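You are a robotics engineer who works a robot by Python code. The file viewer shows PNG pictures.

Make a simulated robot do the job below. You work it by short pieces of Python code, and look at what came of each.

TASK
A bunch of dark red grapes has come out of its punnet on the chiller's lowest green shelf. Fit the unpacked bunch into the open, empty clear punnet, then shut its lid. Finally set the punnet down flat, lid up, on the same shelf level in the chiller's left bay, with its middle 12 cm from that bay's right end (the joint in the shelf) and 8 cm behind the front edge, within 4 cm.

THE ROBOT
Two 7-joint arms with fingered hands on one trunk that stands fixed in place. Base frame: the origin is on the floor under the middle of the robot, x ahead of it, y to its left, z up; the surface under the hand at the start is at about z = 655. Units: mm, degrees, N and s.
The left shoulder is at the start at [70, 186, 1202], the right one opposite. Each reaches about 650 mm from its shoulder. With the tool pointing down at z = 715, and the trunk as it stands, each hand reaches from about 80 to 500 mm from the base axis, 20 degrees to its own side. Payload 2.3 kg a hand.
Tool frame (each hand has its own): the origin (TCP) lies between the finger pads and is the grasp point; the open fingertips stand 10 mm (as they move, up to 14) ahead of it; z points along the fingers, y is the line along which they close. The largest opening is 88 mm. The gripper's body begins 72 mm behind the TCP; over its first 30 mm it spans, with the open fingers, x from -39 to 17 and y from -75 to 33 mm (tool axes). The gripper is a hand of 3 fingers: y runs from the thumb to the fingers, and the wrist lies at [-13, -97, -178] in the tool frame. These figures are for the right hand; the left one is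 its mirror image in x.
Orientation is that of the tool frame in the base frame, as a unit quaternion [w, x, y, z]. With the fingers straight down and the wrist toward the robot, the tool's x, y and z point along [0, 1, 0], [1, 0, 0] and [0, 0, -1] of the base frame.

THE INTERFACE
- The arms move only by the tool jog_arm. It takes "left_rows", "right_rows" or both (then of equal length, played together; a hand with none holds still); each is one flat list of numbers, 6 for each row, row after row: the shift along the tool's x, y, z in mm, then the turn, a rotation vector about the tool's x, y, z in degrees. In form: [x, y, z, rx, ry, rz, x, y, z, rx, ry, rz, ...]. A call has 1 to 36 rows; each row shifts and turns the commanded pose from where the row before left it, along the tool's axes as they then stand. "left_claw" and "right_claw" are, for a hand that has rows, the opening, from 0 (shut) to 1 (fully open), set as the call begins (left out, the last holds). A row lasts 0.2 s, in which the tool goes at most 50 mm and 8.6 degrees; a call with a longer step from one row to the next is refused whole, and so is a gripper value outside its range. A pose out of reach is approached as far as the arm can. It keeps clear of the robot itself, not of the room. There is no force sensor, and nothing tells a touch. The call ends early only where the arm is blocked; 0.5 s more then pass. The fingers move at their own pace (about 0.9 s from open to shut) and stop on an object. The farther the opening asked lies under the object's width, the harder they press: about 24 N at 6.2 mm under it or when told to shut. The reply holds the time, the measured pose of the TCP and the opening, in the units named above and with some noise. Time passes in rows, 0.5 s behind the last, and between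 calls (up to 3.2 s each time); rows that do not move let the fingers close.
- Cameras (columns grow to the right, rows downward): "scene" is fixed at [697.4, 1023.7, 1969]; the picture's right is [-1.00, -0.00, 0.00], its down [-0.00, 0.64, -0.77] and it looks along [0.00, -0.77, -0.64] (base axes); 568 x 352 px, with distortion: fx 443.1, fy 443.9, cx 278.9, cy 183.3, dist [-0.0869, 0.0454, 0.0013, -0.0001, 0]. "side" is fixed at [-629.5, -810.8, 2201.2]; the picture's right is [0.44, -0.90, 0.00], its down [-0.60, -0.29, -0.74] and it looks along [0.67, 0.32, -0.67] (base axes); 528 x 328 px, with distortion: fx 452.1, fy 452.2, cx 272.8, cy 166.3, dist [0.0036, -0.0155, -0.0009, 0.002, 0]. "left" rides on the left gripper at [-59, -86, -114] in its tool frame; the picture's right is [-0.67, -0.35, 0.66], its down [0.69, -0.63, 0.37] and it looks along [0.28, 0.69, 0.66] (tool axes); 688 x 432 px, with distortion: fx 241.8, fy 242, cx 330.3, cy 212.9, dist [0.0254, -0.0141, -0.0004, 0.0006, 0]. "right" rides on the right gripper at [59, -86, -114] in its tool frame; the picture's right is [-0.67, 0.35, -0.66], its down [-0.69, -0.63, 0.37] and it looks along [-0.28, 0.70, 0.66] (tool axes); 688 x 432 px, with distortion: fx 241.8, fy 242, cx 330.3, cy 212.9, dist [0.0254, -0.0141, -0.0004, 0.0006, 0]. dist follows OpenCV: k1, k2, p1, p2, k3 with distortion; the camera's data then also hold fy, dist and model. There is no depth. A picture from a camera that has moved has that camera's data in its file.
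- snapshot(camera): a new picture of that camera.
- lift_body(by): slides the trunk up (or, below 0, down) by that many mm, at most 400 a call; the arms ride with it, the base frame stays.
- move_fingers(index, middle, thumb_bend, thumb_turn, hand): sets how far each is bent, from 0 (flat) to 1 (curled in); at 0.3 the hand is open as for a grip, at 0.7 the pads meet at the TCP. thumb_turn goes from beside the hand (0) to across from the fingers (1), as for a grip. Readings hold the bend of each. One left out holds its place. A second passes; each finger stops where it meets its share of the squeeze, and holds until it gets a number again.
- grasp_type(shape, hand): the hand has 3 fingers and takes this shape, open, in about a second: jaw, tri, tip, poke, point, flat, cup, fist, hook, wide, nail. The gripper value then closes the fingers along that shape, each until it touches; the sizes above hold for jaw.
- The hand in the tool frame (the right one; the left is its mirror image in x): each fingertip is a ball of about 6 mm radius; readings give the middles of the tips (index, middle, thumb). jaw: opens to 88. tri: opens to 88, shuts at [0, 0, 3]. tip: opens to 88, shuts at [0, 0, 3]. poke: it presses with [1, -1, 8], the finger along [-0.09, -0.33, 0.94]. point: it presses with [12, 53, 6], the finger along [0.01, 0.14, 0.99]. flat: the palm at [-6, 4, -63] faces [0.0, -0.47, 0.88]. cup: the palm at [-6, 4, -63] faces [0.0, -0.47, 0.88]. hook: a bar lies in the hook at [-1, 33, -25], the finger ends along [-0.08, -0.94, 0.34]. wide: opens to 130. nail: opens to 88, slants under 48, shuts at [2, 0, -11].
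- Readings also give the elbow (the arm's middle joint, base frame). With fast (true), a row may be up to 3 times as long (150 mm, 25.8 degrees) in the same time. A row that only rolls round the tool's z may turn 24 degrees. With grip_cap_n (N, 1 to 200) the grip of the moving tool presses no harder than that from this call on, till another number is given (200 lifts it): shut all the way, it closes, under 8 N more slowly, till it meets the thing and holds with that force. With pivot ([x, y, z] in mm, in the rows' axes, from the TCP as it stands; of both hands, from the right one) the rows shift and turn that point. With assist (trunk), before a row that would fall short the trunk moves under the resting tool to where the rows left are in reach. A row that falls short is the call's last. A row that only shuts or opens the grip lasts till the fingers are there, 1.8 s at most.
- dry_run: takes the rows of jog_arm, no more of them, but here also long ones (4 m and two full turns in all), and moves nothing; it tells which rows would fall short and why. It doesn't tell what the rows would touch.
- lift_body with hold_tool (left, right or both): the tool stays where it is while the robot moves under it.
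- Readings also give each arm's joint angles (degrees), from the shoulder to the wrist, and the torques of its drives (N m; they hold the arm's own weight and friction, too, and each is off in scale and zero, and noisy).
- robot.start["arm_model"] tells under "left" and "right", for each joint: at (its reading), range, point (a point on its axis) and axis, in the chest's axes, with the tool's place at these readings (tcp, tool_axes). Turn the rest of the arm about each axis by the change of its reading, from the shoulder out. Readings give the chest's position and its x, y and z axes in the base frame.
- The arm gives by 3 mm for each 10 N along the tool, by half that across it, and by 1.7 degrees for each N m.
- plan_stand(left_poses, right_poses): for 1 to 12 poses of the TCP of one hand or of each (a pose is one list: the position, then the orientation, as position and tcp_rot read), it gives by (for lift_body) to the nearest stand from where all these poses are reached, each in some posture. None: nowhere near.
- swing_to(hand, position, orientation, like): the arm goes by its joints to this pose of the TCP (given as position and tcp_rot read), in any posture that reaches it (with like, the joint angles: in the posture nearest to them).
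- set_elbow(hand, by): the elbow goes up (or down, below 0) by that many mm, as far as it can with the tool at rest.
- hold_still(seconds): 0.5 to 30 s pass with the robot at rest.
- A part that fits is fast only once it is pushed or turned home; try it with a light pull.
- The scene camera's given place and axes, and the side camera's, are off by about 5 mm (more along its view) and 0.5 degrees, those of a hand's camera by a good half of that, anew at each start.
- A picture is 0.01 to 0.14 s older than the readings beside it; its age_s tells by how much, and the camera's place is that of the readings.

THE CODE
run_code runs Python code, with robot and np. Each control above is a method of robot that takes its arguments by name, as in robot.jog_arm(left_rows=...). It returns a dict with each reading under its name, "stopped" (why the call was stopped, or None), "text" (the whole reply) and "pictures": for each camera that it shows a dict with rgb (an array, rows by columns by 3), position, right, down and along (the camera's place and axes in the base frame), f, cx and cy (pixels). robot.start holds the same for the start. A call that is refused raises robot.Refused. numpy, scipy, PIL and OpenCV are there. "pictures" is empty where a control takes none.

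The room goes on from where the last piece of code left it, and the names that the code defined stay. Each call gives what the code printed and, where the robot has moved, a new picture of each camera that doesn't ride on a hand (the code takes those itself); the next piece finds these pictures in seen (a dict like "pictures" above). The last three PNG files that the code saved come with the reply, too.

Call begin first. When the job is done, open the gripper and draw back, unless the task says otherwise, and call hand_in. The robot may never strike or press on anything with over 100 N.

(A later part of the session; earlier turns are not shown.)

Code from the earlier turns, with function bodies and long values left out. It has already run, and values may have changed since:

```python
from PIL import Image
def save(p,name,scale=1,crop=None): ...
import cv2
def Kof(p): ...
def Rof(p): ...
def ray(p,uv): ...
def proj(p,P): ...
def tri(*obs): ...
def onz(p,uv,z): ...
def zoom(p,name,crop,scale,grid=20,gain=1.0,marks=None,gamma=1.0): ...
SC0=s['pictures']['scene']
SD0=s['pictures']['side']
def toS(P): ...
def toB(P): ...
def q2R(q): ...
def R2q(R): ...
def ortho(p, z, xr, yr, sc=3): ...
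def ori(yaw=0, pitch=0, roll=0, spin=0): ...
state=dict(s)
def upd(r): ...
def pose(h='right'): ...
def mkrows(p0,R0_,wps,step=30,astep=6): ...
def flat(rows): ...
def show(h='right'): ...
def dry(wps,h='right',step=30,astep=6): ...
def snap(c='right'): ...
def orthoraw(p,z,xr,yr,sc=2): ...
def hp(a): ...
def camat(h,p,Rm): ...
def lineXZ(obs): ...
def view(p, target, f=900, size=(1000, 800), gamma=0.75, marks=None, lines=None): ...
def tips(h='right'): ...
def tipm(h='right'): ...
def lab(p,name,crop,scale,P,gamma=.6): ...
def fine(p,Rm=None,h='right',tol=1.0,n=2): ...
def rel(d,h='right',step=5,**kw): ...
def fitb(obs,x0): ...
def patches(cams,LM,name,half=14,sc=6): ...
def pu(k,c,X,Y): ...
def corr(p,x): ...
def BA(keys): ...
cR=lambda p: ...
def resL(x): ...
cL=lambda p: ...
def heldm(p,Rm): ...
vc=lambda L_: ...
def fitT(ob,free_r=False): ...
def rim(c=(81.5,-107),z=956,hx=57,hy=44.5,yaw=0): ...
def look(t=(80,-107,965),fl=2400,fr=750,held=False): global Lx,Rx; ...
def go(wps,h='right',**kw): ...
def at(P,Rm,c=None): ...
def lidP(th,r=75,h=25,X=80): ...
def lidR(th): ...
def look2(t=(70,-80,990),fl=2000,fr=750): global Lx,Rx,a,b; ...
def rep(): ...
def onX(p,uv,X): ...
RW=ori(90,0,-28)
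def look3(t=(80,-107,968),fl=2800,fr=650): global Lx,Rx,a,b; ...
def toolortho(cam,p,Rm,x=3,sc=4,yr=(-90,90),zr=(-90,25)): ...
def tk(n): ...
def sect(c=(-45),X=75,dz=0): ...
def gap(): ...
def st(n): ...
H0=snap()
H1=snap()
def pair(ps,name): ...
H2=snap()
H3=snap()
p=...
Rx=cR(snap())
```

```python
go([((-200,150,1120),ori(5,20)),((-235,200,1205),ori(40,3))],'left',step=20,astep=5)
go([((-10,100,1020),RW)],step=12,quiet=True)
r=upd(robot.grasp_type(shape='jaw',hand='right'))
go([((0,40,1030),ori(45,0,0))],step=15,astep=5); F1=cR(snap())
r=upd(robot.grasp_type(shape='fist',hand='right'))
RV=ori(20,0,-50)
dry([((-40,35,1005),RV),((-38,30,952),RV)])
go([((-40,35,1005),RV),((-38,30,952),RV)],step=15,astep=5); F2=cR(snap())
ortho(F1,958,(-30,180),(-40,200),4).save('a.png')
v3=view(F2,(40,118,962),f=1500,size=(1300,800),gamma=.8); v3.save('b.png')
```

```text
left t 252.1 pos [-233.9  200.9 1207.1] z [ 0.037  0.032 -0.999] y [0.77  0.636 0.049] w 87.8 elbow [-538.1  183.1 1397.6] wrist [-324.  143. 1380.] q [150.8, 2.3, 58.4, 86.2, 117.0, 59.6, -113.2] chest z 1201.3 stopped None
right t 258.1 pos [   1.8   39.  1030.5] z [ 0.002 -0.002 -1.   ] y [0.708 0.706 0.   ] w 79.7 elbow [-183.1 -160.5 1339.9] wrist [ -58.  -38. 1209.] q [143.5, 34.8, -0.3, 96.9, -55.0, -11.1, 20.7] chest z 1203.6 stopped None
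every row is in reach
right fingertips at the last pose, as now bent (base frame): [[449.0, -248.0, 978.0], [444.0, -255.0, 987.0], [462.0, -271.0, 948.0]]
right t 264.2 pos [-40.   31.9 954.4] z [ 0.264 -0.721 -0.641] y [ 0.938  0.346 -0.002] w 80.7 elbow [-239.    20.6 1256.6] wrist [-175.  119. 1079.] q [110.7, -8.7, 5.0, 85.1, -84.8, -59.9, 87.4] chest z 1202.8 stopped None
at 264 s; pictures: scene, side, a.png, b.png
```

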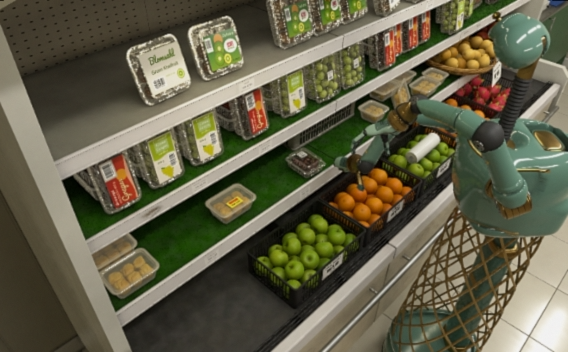

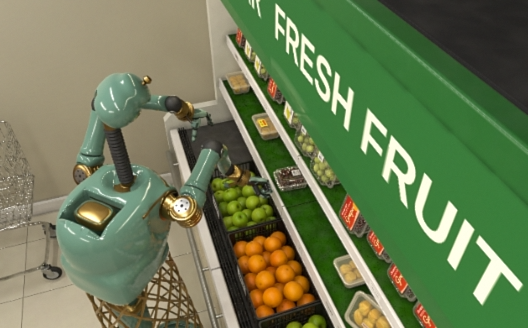

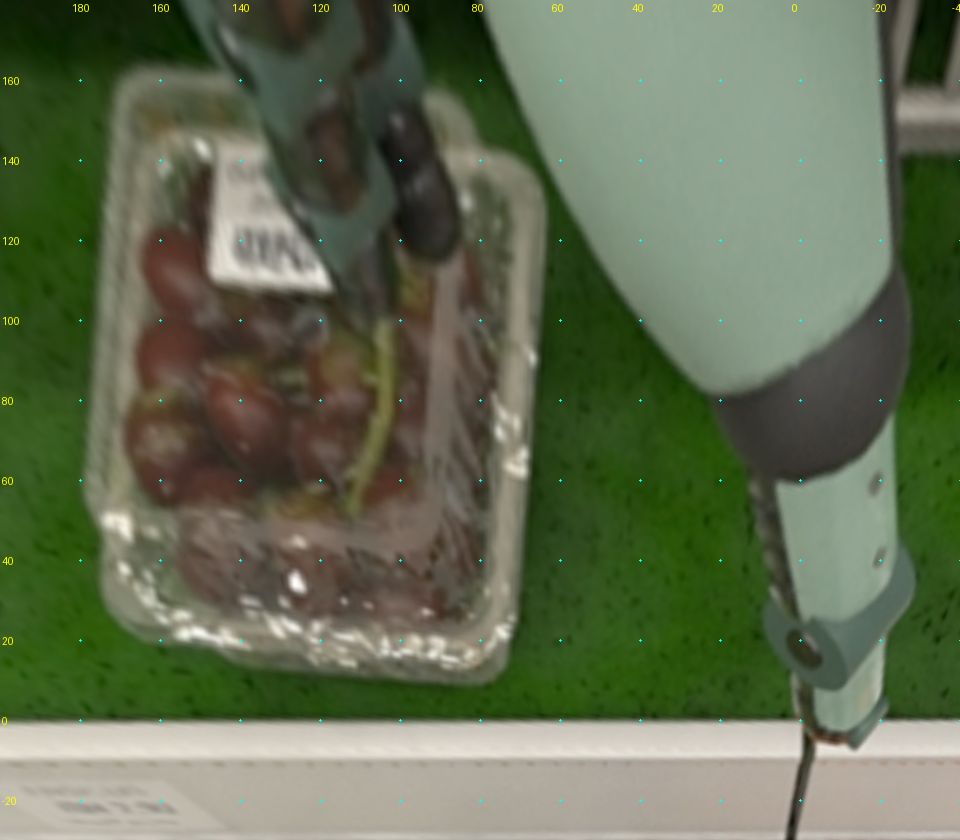

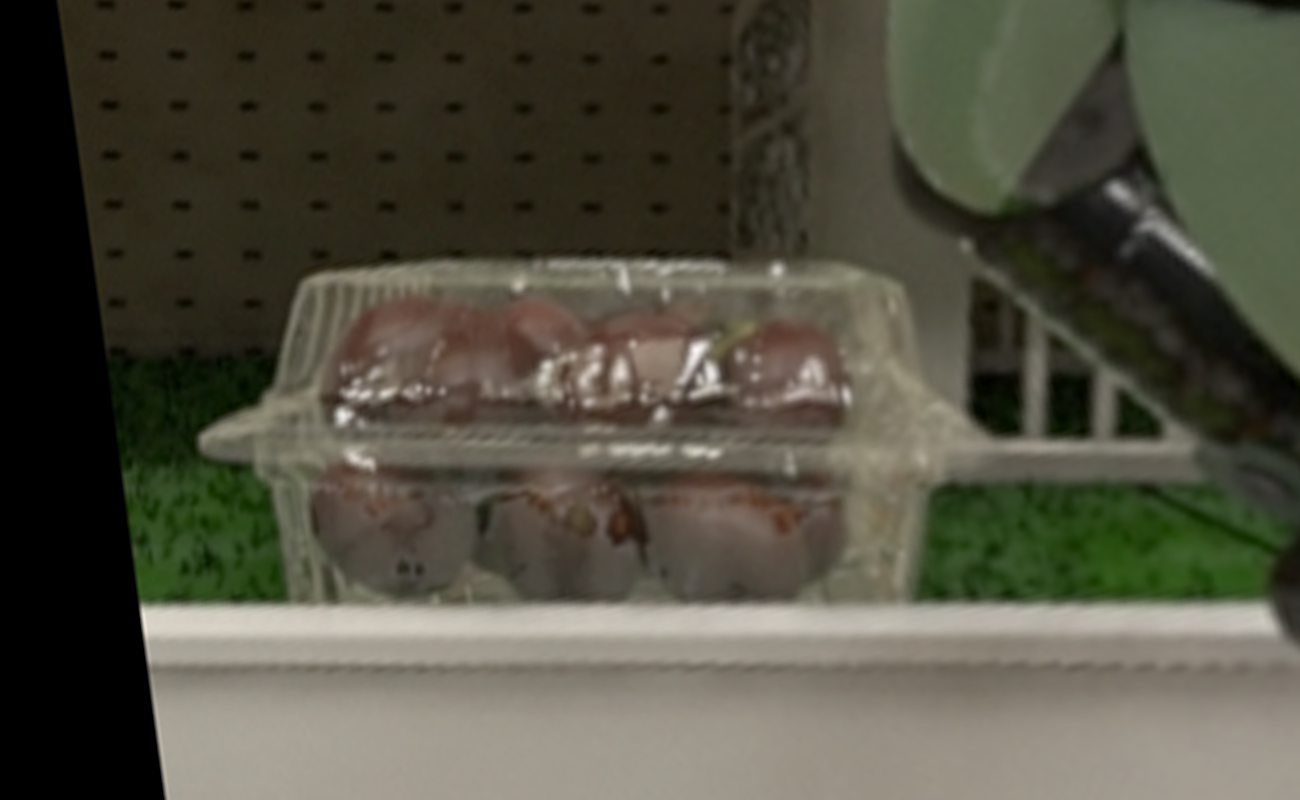

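```python
go([((-45,20,1030),ori(20,0,-35)),((-70,-80,1120),ori(30,0,-10)),((-100,-250,1220),ori(40,0,0))],step=20,astep=5)
r=upd(robot.grasp_type(shape='jaw',hand='right')); r=upd(robot.jog_arm(right_rows=[0]*6*3,right_claw=1.0)); show()
r=upd(robot.hold_still(seconds=2))
S1=snap('scene'); D1=snap('side')
o=Image.new('RGB',(1500,1000))
for i,(pa,cr,sc) in enumerate([(SC0,(200,40,450,205),3),(S1,(200,40,450,205),3),(SD0,(215,110,465,275),3),(D1,(215,110,465,275),3)]):
    o.paste(Image.fromarray(pa['rgb']).crop(cr).resize((750,495),Image.LANCZOS),((i%2)*750,(i//2)*500))
o.save('a.png')
df=np.abs(cv2.GaussianBlur(S1['rgb'].astype('f4')-SC0['rgb'].astype('f4'),(0,0),1)).max(-1)
Image.fromarray(np.clip(df*4,0,255).astype('uint8')).resize((1136,704)).save('b.png')
```

```text
right t 269.6 pos [ -97.8 -252.4 1215.7] z [ 0.002  0.004 -1.   ] y [0.768 0.64  0.004] w 80.7 elbow [-281.2 -145.9 1417.8] wrist [-164. -325. 1393.] q [161.4, 7.0, -100.1, 99.1, -123.1, 86.3, 75.1] chest z 1203.2 stopped None
right t 271.3 pos [ -98.  -252.1 1215.7] z [ 0.004  0.002 -1.   ] y [0.768 0.64  0.004] w 82.1 elbow [-281.2 -145.9 1417.8] wrist [-165. -325. 1393.] q [161.4, 6.9, -100.0, 99.2, -123.1, 86.2, 75.1] chest z 1203.2 stopped None
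at 273 s; pictures: scene, side, a.png, b.png
```

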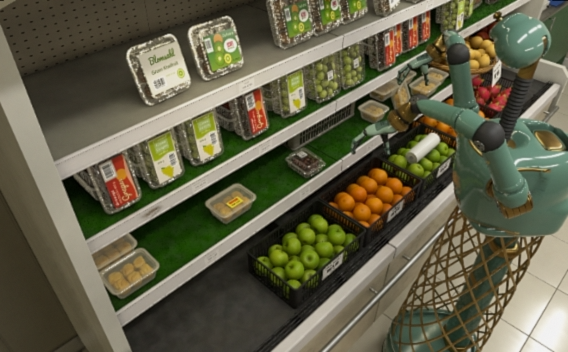

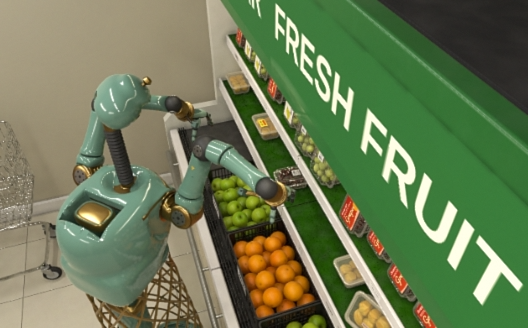

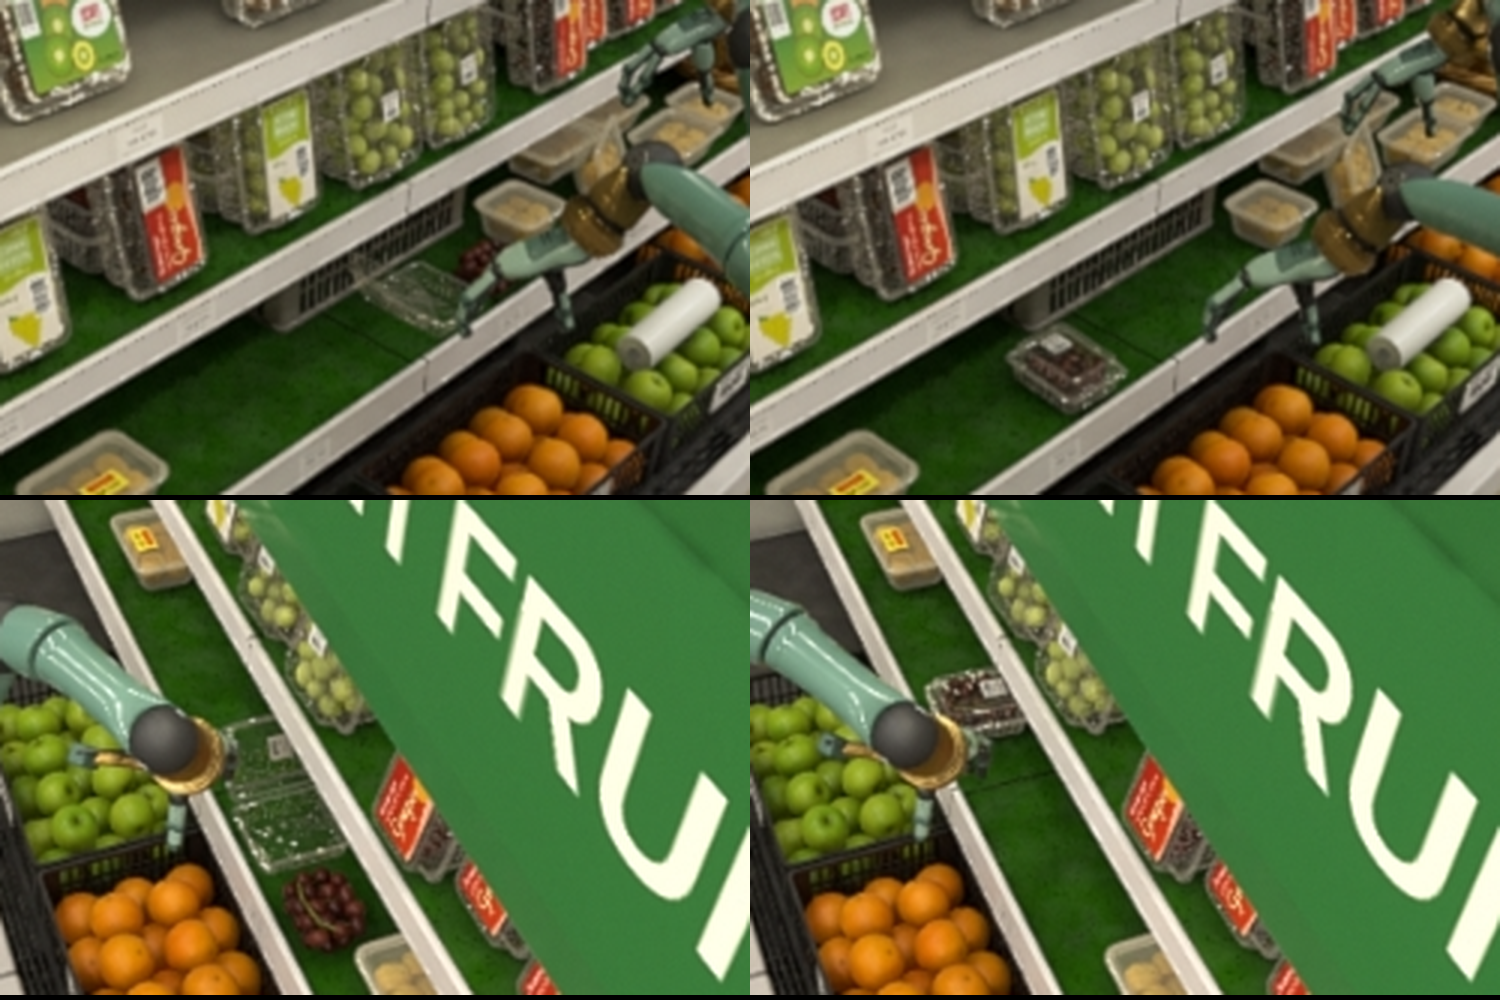

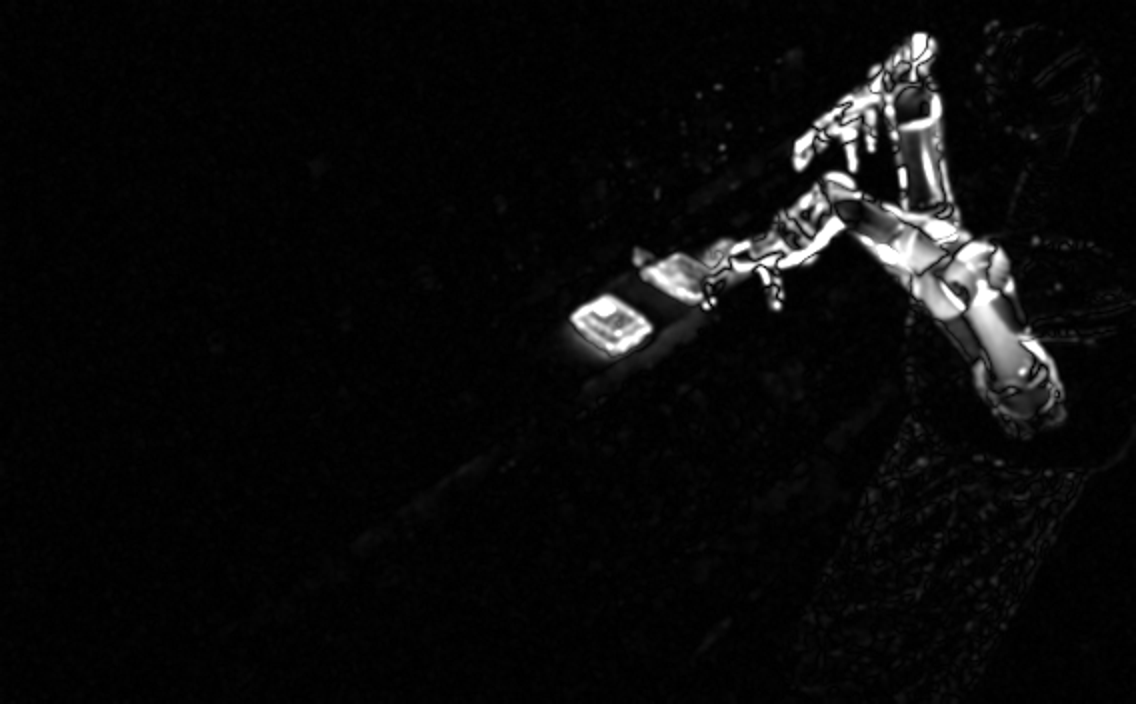

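Request:
hand_in()

```text
Handed in.
```

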